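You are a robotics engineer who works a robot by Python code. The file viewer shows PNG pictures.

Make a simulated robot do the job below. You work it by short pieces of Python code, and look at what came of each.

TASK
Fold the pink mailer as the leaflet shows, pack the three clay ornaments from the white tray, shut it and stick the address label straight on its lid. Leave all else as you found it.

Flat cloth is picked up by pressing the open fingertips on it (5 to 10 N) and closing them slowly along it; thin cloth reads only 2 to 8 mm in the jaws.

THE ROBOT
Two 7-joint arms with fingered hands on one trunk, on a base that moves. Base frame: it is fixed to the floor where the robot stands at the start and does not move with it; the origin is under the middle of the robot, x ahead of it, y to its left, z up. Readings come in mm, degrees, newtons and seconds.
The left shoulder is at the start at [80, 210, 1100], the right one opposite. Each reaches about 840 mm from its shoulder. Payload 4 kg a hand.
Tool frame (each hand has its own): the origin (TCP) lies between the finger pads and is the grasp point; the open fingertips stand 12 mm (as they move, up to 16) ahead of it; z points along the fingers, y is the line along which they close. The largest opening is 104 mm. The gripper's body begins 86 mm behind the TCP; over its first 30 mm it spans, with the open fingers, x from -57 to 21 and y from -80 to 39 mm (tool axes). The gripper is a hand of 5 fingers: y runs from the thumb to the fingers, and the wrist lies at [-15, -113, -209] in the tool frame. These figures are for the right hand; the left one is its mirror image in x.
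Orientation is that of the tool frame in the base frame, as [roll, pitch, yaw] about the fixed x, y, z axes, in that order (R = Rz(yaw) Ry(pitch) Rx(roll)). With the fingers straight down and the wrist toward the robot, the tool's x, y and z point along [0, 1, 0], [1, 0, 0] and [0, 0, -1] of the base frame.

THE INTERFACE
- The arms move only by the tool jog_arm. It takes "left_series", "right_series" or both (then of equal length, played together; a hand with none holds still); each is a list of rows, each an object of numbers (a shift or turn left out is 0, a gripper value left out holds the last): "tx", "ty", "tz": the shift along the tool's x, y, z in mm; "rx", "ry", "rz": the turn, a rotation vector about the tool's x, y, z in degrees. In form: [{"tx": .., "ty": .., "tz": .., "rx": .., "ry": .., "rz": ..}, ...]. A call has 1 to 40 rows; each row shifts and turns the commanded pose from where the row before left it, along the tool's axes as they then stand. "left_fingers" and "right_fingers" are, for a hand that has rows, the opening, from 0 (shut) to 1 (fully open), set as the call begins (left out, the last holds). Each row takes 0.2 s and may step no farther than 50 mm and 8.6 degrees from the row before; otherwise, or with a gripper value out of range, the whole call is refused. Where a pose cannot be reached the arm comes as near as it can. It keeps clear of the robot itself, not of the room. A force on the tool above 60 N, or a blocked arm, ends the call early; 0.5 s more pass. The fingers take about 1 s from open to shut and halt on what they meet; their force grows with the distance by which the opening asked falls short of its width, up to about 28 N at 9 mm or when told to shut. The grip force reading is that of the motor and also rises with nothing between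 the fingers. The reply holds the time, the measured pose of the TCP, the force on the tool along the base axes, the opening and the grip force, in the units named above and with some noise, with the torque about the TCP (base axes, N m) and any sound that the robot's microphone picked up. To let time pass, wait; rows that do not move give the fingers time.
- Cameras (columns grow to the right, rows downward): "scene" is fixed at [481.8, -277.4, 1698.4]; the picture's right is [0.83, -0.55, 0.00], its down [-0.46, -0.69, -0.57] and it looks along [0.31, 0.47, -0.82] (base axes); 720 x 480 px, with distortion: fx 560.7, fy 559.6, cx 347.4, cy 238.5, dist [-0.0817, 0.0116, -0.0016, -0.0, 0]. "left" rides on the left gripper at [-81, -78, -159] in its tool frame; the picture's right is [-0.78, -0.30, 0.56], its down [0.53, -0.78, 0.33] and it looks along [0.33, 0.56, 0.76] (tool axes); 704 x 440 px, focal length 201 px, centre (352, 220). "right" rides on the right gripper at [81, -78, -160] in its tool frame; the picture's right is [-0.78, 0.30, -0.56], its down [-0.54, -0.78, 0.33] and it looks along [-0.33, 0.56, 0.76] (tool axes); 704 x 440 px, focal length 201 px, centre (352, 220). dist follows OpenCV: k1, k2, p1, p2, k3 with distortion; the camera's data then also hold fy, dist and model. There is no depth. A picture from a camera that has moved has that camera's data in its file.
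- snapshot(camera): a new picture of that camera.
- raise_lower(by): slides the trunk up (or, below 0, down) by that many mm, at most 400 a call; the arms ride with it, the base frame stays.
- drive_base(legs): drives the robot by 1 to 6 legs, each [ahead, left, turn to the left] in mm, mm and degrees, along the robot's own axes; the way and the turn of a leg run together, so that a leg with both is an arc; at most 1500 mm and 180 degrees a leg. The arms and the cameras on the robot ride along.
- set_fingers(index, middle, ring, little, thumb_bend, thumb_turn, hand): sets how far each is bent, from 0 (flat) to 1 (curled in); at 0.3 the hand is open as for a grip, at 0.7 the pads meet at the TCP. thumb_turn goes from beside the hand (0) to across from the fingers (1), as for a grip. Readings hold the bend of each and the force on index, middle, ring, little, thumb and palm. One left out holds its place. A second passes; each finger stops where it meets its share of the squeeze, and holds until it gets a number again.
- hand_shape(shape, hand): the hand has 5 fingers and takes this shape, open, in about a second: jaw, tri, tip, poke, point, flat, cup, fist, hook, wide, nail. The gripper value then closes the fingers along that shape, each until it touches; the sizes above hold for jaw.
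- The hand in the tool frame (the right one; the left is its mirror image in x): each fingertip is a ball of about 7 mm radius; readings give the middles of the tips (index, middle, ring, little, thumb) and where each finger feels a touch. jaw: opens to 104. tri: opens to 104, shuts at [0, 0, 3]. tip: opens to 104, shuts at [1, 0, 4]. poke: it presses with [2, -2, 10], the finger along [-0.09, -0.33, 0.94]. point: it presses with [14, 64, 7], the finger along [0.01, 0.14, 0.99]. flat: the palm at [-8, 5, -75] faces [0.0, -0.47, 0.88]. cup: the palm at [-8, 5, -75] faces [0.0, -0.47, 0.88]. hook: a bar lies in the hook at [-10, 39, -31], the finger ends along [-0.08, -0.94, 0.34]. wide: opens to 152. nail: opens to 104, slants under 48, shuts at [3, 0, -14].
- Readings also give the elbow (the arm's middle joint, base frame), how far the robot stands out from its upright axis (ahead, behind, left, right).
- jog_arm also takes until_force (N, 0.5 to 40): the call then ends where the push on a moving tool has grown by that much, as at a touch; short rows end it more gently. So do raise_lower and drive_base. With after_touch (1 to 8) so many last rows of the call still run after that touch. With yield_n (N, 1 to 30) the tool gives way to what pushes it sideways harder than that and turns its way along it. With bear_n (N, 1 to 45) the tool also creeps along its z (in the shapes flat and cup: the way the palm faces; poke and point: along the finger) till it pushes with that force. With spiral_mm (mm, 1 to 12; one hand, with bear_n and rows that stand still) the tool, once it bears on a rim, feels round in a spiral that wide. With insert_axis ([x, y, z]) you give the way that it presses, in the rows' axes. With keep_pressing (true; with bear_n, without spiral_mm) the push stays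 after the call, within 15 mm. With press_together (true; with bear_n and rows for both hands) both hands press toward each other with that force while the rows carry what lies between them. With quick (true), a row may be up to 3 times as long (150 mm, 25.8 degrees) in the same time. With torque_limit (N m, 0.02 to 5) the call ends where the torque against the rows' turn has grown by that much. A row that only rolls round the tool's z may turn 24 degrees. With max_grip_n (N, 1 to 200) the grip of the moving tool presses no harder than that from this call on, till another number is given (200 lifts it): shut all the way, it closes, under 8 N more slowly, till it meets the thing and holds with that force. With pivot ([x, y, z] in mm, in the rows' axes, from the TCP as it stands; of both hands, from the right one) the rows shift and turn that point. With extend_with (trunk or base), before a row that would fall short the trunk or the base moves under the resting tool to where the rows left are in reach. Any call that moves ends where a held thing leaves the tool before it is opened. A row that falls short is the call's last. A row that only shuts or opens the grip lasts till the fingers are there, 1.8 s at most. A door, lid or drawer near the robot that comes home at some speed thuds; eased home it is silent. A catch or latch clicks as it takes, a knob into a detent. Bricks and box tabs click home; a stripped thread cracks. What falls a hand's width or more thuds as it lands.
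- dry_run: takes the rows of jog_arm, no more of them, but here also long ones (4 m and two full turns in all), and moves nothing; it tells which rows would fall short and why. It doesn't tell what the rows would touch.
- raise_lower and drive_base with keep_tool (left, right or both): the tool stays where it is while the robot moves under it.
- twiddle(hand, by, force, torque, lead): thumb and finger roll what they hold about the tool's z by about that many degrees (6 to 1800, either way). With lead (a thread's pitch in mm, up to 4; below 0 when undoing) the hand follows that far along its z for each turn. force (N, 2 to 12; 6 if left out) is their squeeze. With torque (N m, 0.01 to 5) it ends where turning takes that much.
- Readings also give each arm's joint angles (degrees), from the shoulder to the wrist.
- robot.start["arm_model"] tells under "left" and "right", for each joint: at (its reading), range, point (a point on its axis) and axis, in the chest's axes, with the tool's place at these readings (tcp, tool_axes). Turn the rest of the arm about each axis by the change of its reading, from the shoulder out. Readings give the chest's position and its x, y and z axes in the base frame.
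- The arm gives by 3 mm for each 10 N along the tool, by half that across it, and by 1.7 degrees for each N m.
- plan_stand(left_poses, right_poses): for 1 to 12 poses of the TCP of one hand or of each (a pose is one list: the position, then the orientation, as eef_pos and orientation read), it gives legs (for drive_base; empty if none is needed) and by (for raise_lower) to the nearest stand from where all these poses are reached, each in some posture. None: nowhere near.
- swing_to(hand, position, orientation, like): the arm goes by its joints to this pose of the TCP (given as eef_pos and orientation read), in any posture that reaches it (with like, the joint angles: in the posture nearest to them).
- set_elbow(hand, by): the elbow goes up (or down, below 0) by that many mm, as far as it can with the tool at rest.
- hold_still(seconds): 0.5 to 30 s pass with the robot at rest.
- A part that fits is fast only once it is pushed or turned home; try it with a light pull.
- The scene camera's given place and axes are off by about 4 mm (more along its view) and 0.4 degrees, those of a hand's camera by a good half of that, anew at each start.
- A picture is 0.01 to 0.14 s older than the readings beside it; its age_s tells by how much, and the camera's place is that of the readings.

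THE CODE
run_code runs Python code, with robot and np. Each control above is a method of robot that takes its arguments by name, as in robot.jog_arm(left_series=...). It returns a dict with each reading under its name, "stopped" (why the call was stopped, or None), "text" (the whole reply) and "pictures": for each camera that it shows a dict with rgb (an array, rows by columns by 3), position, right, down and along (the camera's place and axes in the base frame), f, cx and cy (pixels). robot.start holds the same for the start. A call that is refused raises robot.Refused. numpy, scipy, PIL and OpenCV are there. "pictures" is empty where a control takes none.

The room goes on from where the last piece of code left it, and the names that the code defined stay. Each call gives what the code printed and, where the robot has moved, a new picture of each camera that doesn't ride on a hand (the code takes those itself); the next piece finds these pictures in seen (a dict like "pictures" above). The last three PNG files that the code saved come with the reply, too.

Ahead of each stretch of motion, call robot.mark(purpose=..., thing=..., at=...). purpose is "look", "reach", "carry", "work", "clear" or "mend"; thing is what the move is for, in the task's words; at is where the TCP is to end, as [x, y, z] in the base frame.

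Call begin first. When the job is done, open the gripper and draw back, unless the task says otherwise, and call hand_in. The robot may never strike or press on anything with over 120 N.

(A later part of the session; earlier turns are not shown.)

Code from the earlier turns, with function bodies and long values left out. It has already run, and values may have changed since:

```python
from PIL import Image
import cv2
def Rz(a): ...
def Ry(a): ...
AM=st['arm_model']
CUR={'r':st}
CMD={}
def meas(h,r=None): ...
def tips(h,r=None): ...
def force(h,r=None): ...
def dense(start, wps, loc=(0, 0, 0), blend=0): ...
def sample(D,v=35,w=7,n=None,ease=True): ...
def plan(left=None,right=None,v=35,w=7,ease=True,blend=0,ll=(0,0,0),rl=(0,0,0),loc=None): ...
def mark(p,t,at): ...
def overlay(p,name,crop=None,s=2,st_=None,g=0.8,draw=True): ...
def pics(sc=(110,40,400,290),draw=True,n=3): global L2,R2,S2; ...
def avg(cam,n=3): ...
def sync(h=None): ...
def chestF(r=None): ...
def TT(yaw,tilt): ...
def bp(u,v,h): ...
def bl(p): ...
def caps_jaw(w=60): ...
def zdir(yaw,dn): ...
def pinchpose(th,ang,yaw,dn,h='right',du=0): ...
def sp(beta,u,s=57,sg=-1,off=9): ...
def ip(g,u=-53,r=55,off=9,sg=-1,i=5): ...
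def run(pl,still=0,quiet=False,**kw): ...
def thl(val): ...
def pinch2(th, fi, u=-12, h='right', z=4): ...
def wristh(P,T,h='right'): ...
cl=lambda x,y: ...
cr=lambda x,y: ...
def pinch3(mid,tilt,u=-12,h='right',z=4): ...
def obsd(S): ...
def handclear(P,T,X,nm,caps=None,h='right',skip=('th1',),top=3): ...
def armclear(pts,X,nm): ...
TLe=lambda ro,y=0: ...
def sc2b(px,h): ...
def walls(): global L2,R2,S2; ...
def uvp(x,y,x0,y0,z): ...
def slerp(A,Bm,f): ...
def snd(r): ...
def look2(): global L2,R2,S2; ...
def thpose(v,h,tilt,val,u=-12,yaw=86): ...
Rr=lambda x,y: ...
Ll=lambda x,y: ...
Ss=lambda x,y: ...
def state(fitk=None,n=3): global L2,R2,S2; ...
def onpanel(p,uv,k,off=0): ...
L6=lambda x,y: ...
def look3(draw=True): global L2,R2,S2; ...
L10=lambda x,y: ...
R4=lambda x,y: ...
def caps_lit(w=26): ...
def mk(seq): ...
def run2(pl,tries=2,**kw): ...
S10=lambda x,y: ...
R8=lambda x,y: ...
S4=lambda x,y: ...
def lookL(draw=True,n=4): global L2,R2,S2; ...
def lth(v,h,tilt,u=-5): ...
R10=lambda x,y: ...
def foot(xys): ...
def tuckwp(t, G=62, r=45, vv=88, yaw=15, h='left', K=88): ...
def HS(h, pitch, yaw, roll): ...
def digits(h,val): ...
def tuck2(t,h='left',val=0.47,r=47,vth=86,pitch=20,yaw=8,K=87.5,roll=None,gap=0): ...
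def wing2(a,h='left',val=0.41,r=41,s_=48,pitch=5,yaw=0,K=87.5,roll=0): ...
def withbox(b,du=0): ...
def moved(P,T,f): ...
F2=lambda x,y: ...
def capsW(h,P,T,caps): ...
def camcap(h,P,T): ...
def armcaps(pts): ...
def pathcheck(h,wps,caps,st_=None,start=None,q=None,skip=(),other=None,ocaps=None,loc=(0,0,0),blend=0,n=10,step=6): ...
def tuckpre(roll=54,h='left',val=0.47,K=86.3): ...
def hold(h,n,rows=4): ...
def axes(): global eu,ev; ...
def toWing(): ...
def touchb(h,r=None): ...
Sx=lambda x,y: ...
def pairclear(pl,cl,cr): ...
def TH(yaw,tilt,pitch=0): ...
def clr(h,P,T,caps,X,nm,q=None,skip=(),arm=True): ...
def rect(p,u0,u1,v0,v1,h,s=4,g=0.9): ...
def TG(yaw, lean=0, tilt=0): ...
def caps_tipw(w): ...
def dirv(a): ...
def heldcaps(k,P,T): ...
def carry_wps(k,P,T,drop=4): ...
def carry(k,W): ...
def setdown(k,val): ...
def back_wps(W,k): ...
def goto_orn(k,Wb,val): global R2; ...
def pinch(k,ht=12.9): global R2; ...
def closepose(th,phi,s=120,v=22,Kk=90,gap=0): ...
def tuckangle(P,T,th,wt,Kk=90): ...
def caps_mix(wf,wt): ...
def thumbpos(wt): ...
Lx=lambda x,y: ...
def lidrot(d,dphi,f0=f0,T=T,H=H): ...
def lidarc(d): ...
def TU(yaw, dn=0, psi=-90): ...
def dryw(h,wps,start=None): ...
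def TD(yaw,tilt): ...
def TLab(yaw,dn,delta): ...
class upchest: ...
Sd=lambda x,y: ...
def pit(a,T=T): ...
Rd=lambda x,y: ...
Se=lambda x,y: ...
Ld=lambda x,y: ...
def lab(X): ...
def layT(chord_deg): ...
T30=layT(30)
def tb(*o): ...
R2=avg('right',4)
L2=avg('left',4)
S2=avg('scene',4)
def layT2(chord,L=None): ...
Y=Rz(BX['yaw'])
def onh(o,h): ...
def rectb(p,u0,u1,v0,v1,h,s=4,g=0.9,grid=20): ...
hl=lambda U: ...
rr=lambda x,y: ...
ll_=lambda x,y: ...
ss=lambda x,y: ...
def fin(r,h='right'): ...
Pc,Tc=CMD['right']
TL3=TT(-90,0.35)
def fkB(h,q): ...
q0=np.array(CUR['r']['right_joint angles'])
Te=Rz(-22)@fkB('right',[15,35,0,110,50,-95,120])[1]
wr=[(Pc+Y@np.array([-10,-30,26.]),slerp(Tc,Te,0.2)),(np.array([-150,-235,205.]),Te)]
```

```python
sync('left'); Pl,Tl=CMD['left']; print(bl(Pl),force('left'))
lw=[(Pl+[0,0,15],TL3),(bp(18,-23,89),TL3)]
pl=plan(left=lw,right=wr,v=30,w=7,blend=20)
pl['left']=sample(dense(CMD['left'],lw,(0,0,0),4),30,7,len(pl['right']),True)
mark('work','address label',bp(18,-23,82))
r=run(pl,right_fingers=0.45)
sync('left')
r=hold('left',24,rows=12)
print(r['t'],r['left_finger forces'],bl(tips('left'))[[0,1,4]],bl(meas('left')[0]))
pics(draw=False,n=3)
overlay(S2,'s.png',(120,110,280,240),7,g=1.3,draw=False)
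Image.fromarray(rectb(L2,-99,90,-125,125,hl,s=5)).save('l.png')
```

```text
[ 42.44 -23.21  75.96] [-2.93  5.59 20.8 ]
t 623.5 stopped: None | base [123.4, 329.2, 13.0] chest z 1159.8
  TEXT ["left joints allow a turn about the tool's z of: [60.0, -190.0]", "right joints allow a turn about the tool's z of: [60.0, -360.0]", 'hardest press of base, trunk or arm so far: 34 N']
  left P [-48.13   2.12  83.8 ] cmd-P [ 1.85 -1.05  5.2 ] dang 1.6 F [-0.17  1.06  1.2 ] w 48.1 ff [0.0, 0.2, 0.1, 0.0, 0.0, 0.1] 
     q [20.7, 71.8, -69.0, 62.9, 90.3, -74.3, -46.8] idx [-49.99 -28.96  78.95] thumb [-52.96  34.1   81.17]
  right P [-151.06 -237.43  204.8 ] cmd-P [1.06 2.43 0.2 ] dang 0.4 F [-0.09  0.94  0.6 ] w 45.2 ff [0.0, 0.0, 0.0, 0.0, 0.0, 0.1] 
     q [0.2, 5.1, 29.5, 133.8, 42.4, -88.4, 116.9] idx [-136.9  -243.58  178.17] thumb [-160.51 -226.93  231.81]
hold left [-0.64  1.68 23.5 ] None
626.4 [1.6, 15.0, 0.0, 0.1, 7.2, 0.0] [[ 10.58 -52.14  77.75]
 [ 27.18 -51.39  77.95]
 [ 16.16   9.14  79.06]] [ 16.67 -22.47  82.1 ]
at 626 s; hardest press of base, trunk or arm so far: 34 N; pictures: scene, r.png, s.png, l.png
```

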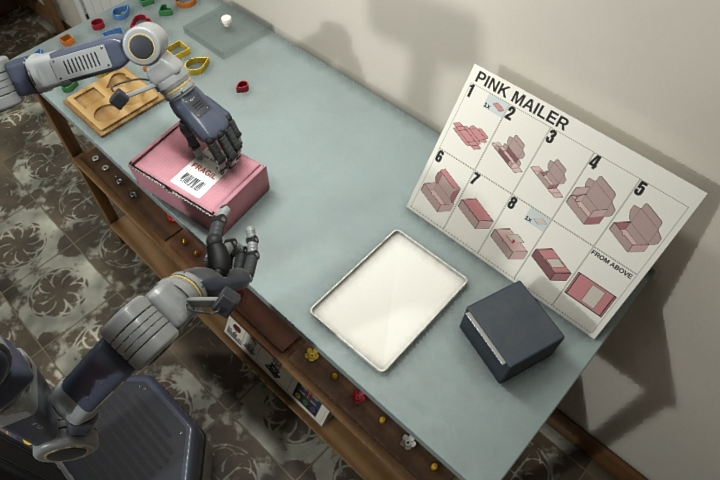

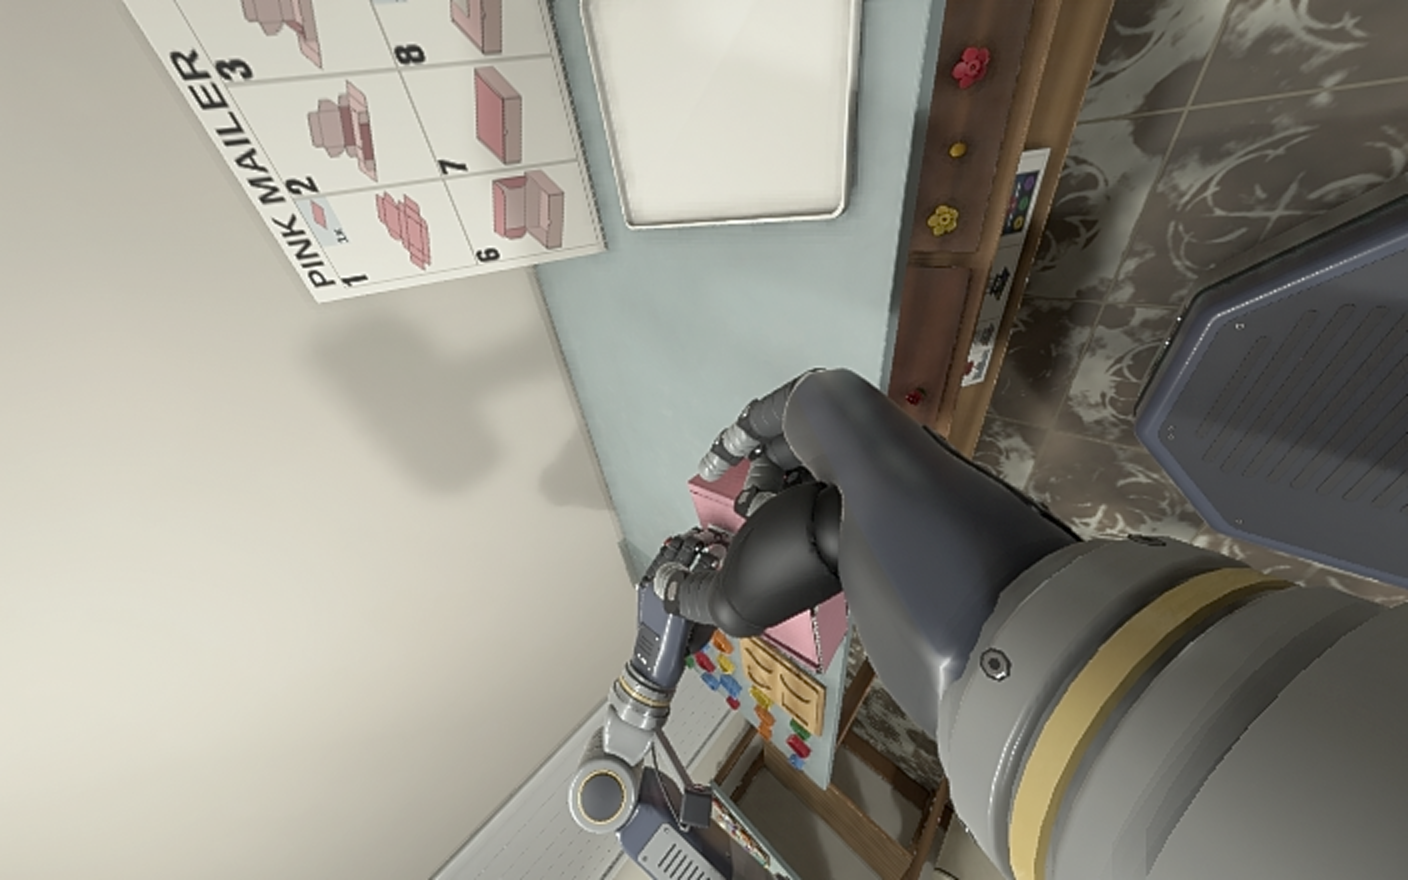

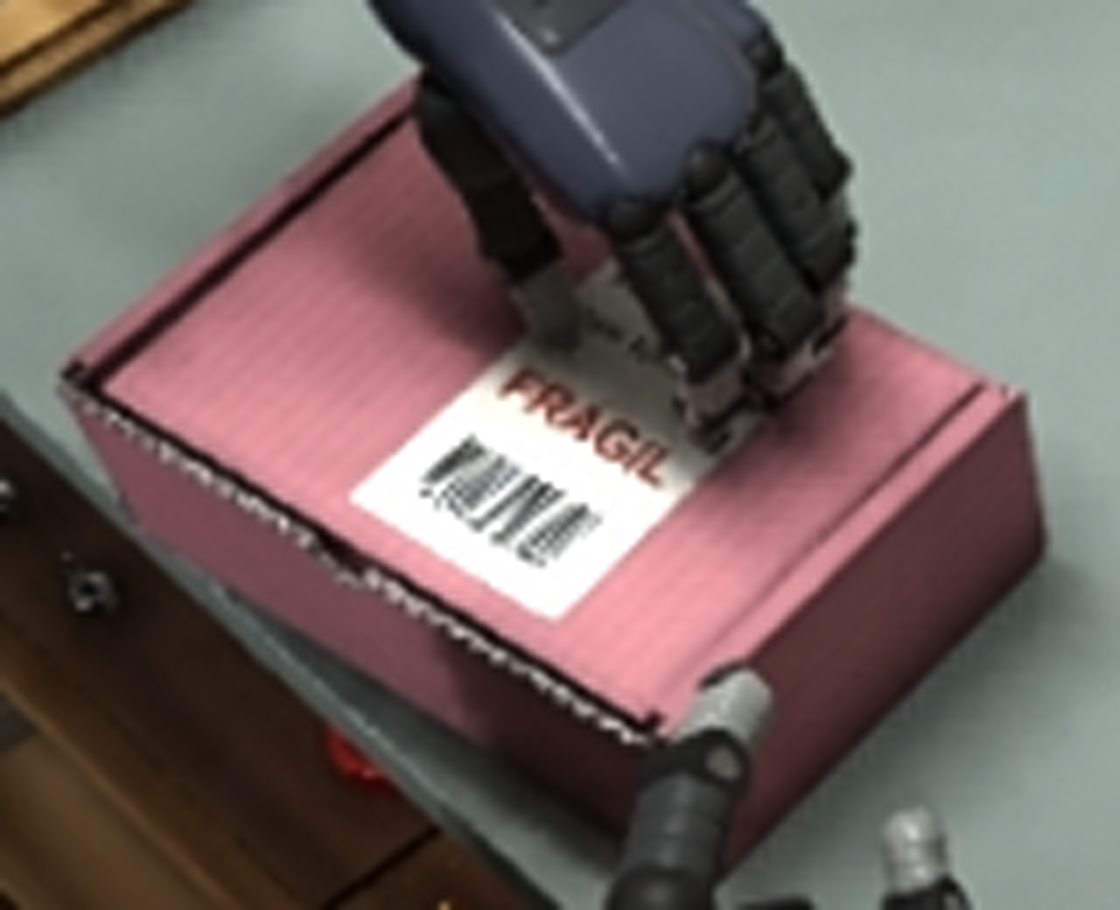

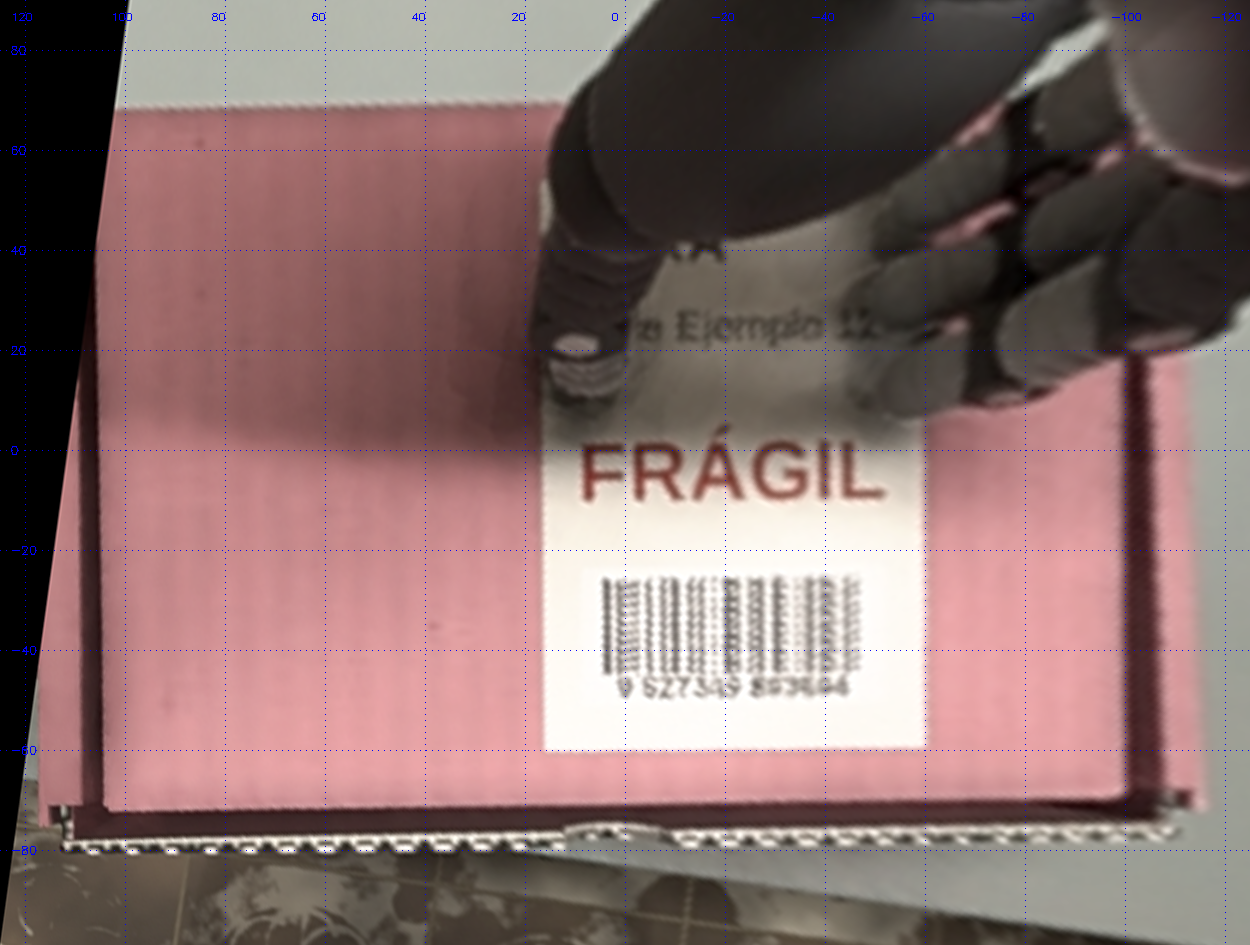

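```python
def tap(u,v,n,rows=8,rot=np.eye(3)):
    sync('left'); Pl,Tl=CMD['left']; F=force('left')[2]
    Pl=Pl-[0,0,0.22*max(F,0)]; CMD['left']=(Pl,Tl); Tn_=Y@rot@Y.T@Tl
    top=np.array([Pl[0],Pl[1],91.]); tg=bp(u,v,91)
    pl=plan(left=[(top,Tl),(tg,Tn_),(bp(u,v,85.5),Tn_)],v=11,w=3,blend=4)
    mark('work','address label',bp(u,v,81))
    r=run(pl,quiet=True); print('hover',bl(meas('left')[0]),force('left'))
    r=hold('left',n,rows=rows)
    print(r['t'],r['left_finger forces'],bl(tips('left'))[[0,1,4]].round(1).tolist(),bl(meas('left')[0]),snd(r) if callable(snd) else '')
    return r
r=tap(-6,-22,23,rows=10,rot=Ry(-1.3))
L2=avg('left',2); Image.fromarray(rectb(L2,-99,90,-125,125,hl,s=4)).save('l.png')
```

```text
hover [ -6.54 -18.46  84.8 ] [ 0.4   0.42 -0.4 ]
hold left [-2.46  4.05 23.1 ] None
630.1 [9.4, 7.1, 0.0, 0.1, 6.7, 0.0] [[-12.5, -48.9, 75.3], [4.8, -50.0, 76.2], [-6.2, 12.5, 76.4]] [ -6.33 -19.29  79.6 ] None
at 630 s; hardest press of base, trunk or arm so far: 34 N; pictures: scene, l.png
```

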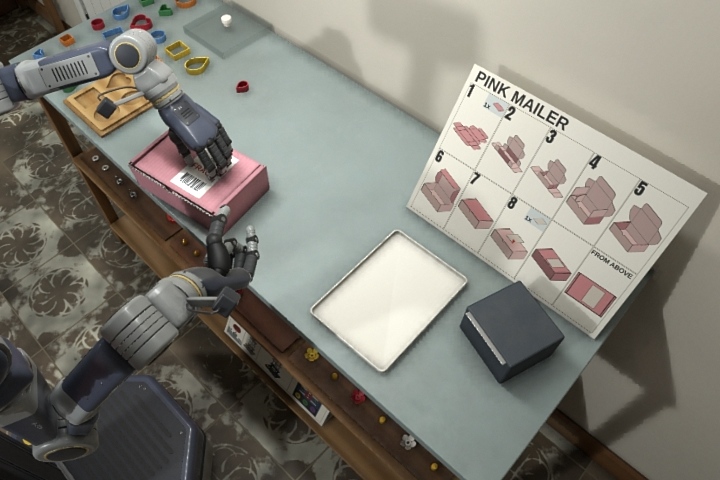

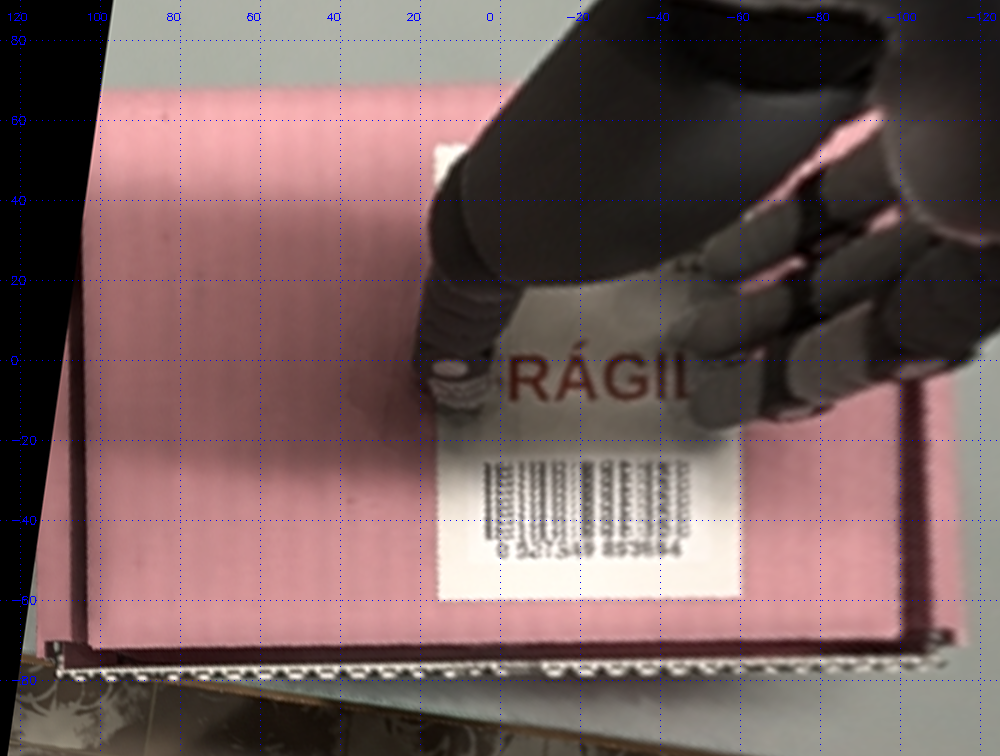

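```python
pics(draw=False,n=3)
overlay(S2,'s.png',(120,110,280,240),7,g=1.1,draw=False)
overlay(L2,'l.png',(250,100,704,440),3,g=0.8,draw=False)
overlay(R2,'r.png',(320,220,450,350),8,g=0.8,draw=False)
```

```text
at 630 s; hardest press of base, trunk or arm so far: 34 N; pictures: s.png, l.png, r.png
```

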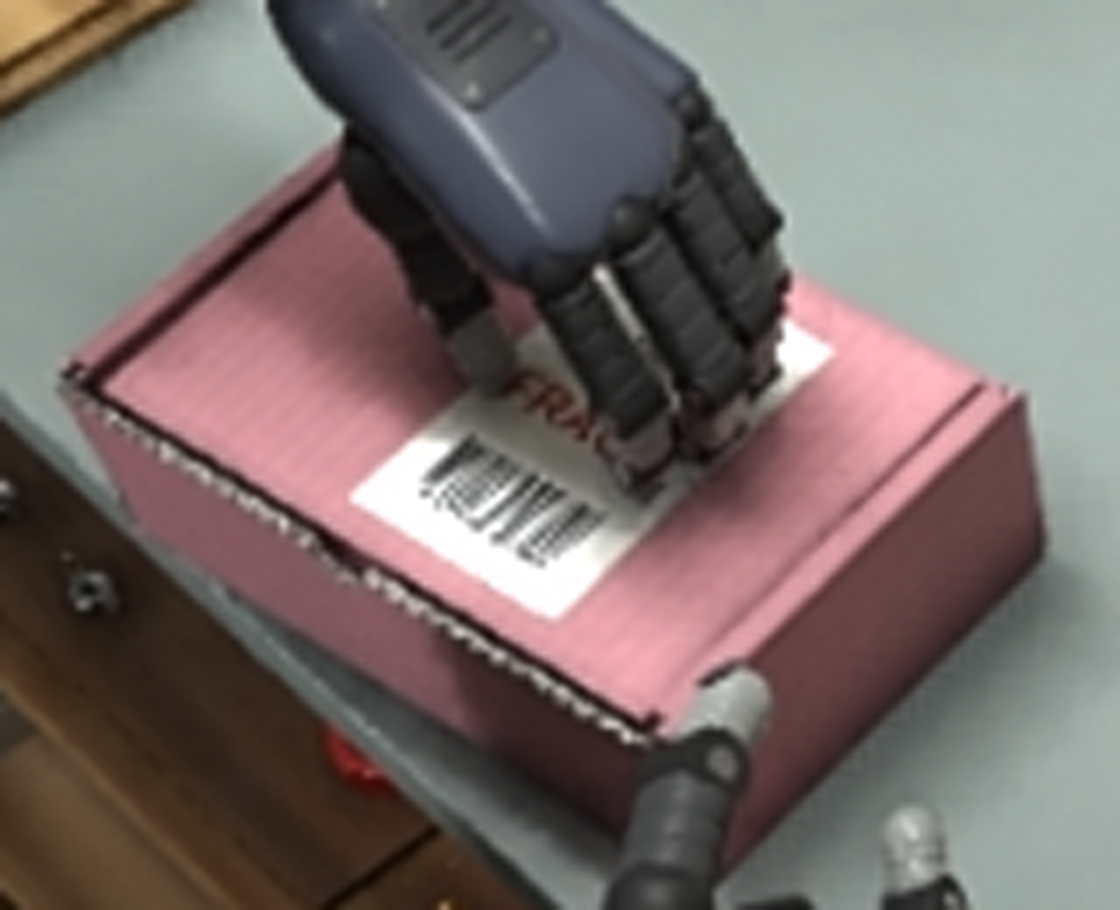

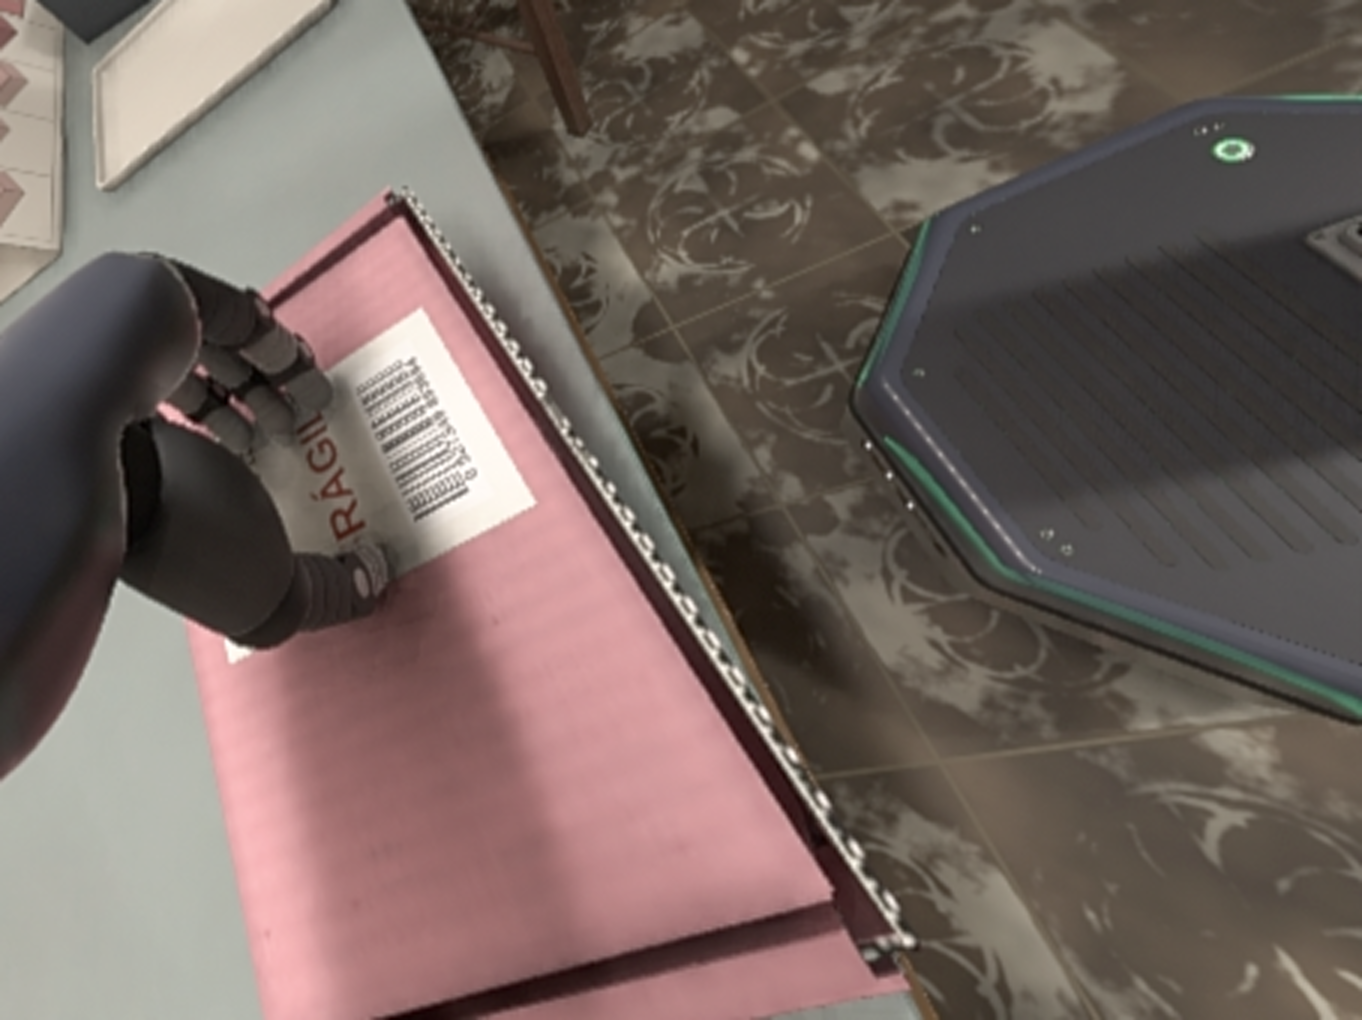

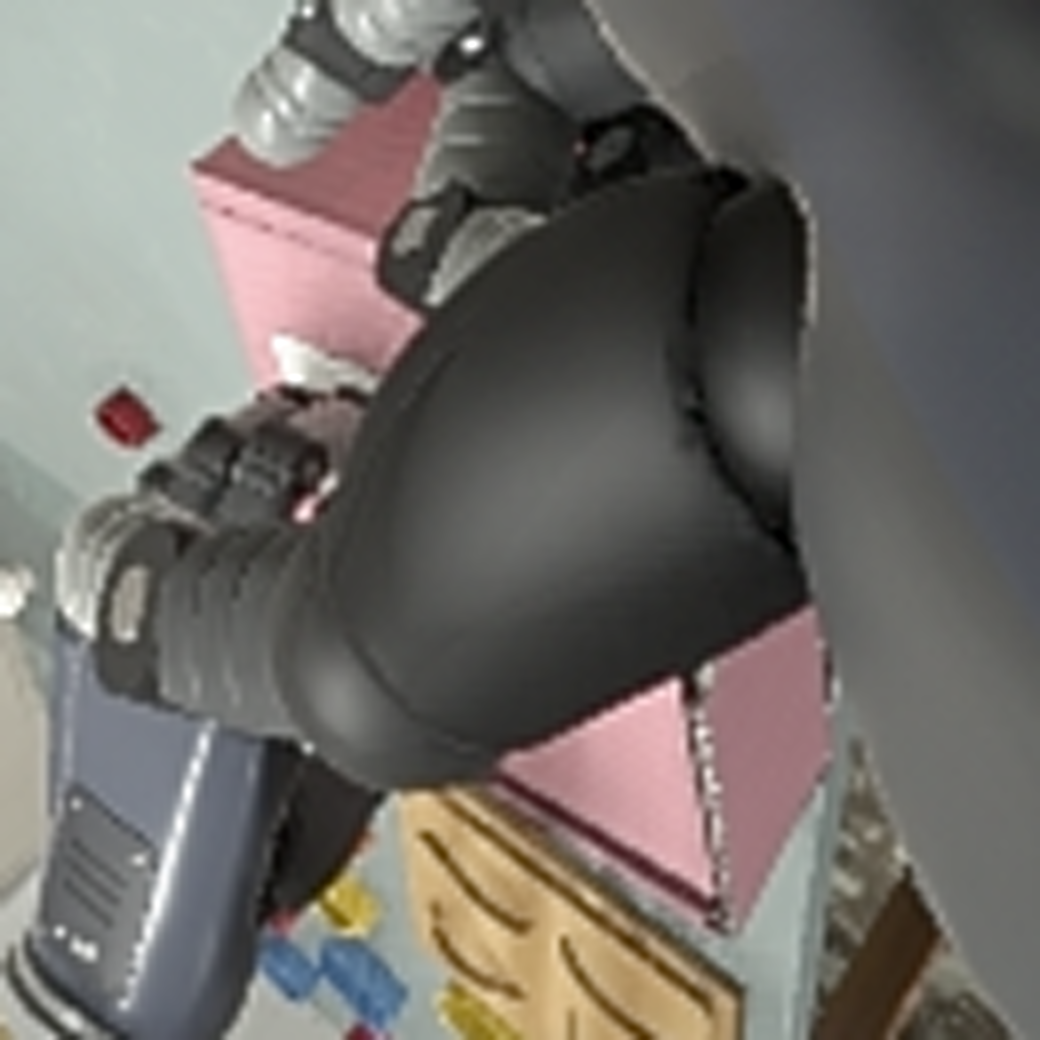

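```python
r=tap(-29,-25,22,rows=10)
if abs(bl(meas('left')[0])[2]-80)<4:
    r=tap(-50,-25,22,rows=10)
pics(draw=False,n=3)
overlay(S2,'s.png',(120,110,280,240),7,g=1.1,draw=False)
overlay(L2,'l.png',(250,100,704,440),3,g=0.8,draw=False)
```

```text
hover [-30.14 -21.58  87.3 ] [-0.68  0.16  0.4 ]
hold left [-0.55 -0.59 22.8 ] None
633.9 [2.3, 9.8, 0.1, 0.1, 11.2, 0.0] [[-36.9, -54.1, 76.6], [-20.0, -54.7, 75.9], [-30.8, 7.8, 77.2]] [-31.21 -24.07  80.4 ] None
hover [-48.48 -23.84  85.5 ] [ 0.38  0.32 -0.4 ]
hold left [-1.66  1.71 20.6 ] None
637.8 [3.6, 11.0, 0.1, 0.0, 5.9, 0.0] [[-56.1, -54.3, 75.8], [-38.4, -53.5, 75.5], [-48.7, 6.7, 77.3]] [-49.21 -23.78  79.5 ] None
at 638 s; hardest press of base, trunk or arm so far: 34 N; pictures: scene, r.png, s.png, l.png
```

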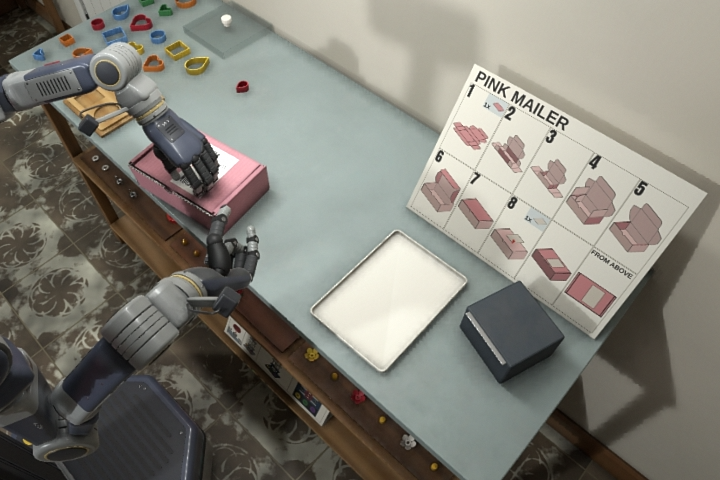

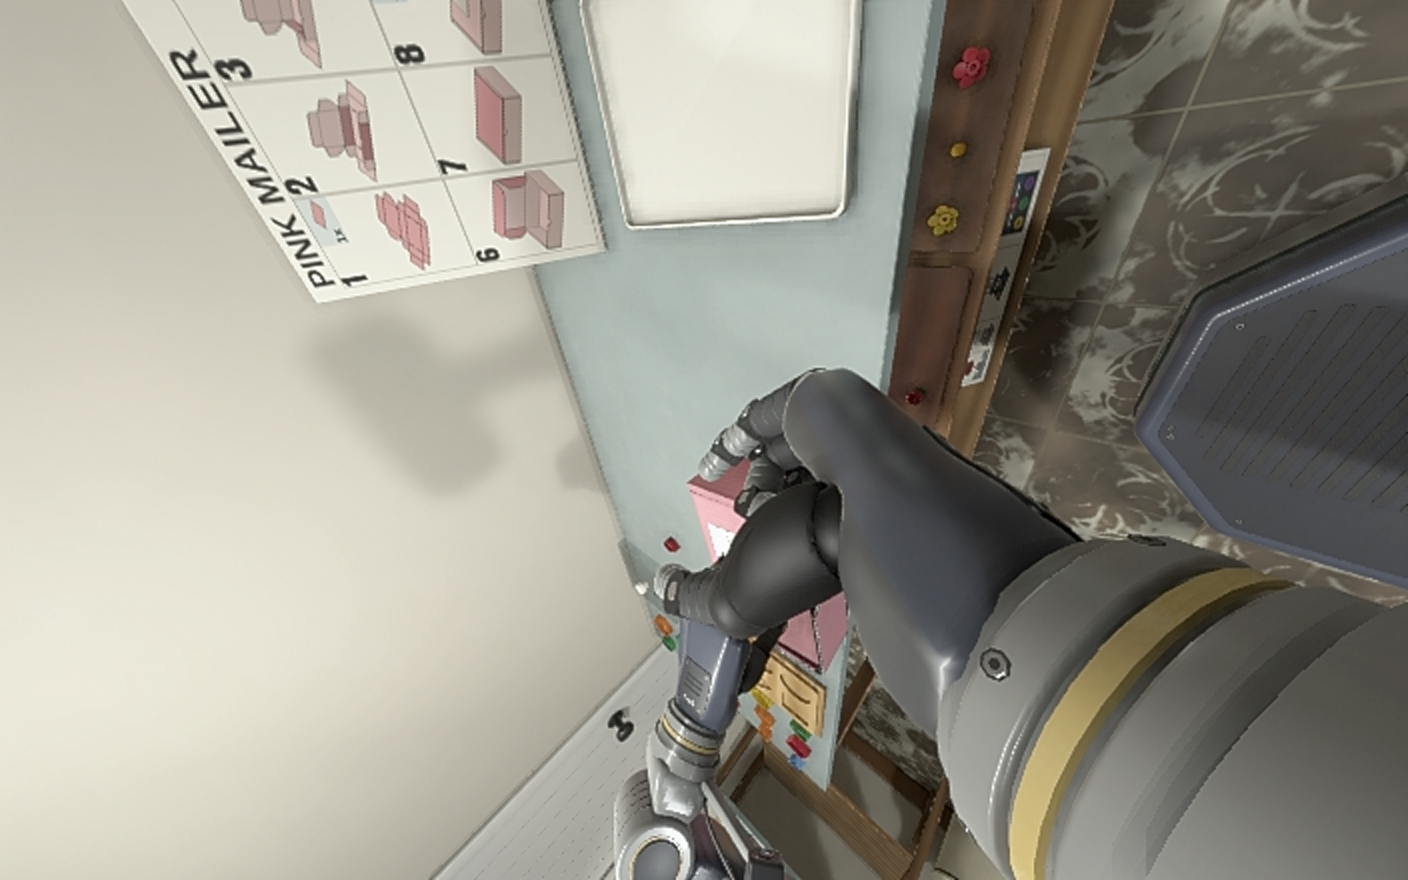

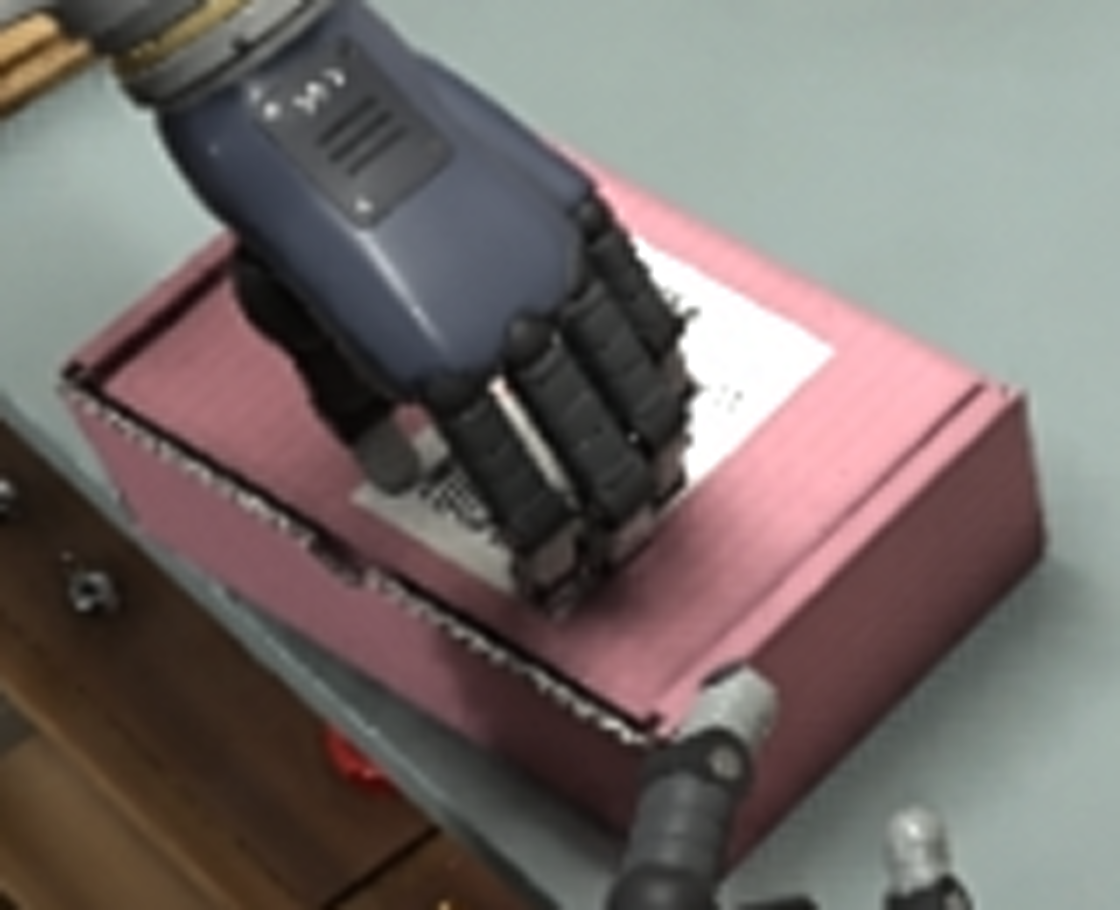

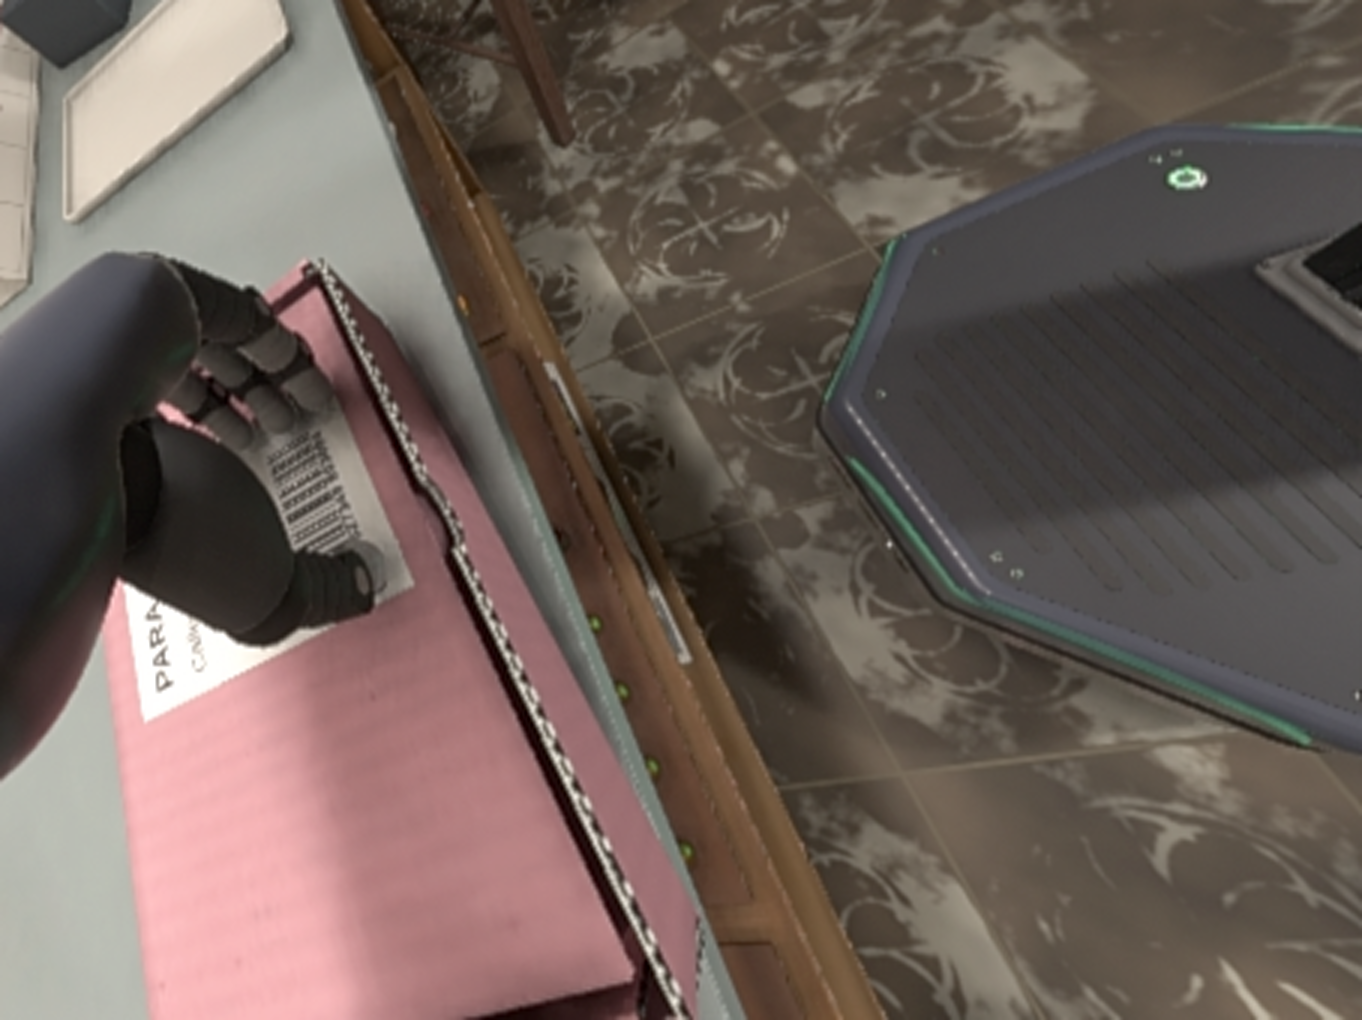

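```python
sync('left'); Pl,Tl=CMD['left']; F=force('left')[2]; Pl=Pl-[0,0,0.22*F]; CMD['left']=(Pl,Tl)
for yw in (0,-15):
    TS=TT(yw,0.5)
    lw=[(np.array([Pl[0],Pl[1],94.]),Tl),(bp(-3,-24,98),TS)]
    print(yw); pathcheck('left',lw,caps_jaw(20),n=4,step=8,blend=5,ocaps=caps_tipw(31)); dryw('left',lw)
print(bl(Pl))
```

```text
0
[-112.  -10.   69.] [ 27.  63. -70.  81.  81. -73. -37.] e0 ix1-lid -6
[-103.   -9.   95.] [ 29.  65. -71.  88.  71. -71. -13.] e0 ix1-lid 11
[-90.  -7.  96.] [ 27.  65. -73.  94.  51. -73.  21.] e0 th1-lid 13
[-77.  -4.  97.] [ 20.  65. -72.  94.  35. -85.  51.] e0 th1-lid 14
every row is in reach
left fingertips at the last pose, as now bent (base frame): [[683.0, 476.0, 915.0], [677.0, 492.0, 915.0], [672.0, 508.0, 919.0], [668.0, 523.0, 931.0], [624.0, 460.0, 916.0]]
-15
[-112.  -10.   69.] [ 27.  63. -70.  81.  81. -73. -37.] e0 ix1-lid -6
[-103.   -9.   95.] [ 28.  65. -70.  87.  73. -71. -17.] e0 ix1-lid 12
[-90.  -7.  96.] [ 28.  65. -72.  92.  57. -71.  10.] e0 th1-lid 13
[-77.  -5.  97.] [ 24.  65. -72.  94.  42. -77.  36.] e0 th1-lid 14
every row is in reach
left fingertips at the last pose, as now bent (base frame): [[683.0, 468.0, 914.0], [682.0, 485.0, 914.0], [681.0, 502.0, 919.0], [681.0, 517.0, 931.0], [622.0, 468.0, 915.0]]
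[-48.68 -24.55  68.79]
at 638 s; hardest press of base, trunk or arm so far: 34 N; pictures: scene
```

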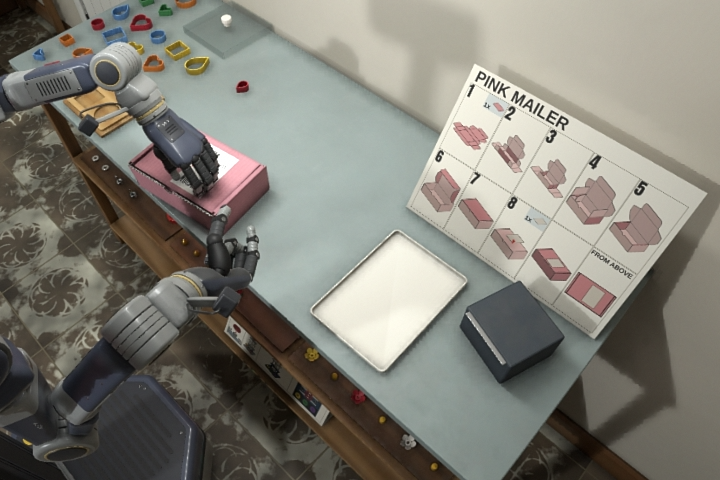

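```python
TS=TT(0,0.4)
mark('work','address label',bp(-3,-24,81))
pl=plan(left=[(np.array([Pl[0],Pl[1],92.]),Tl)],v=10,w=3,ease=False); r=run(pl,quiet=True)
pl=plan(left=[(bp(-25,-24,98),slerp(Tl,TS,0.5)),(bp(-3,-24,93),TS)],v=20,w=8.2,blend=15,ease=False); print(len(pl['left']))
r=run(pl,still=1,left_fingers=0.05,max_grip_n=200)
sync('left'); print(bl(tips('left')).round(1), r['left_fingertips'])
pics(draw=False,n=3)
overlay(S2,'s.png',(120,110,280,240),7,g=1.1,draw=False)
Image.fromarray(rectb(L2,-99,90,-125,125,hl,s=5)).save('l.png')
```

```text
12
t 641.7 stopped: None | base [123.4, 329.2, 13.0] chest z 1159.9
  TEXT ["left joints allow a turn about the tool's z of: [160.0, -110.0]", 'hardest press of base, trunk or arm so far: 34 N']
  left P [-67.92  -2.41  91.9 ] cmd-P [ 1.01 -0.53  1.1 ] dang 1.2 F [0.41 0.01 0.4 ] w 4.5 ff [0.0, 0.0, 0.0, 0.0, 0.0, 0.0] 
     q [12.7, 65.4, -71.3, 89.1, 28.0, -96.1, 69.3] idx [-57.97  -6.8   88.05] thumb [-78.49  -4.19  89.17]
[[  5.3 -29.1  88.1]
 [  5.1 -12.2  87.9]
 [  6.9   4.3  91.3]
 [  8.3  18.4 105. ]
 [-14.6 -23.6  89.2]] [[-5.9, 9.2, 3.7], [11.0, 9.1, 4.1], [27.5, 11.0, 0.9], [41.8, 12.4, -12.6], [-0.2, -10.7, 2.8]]
at 642 s; hardest press of base, trunk or arm so far: 34 N; pictures: scene, r.png, s.png, l.png
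```

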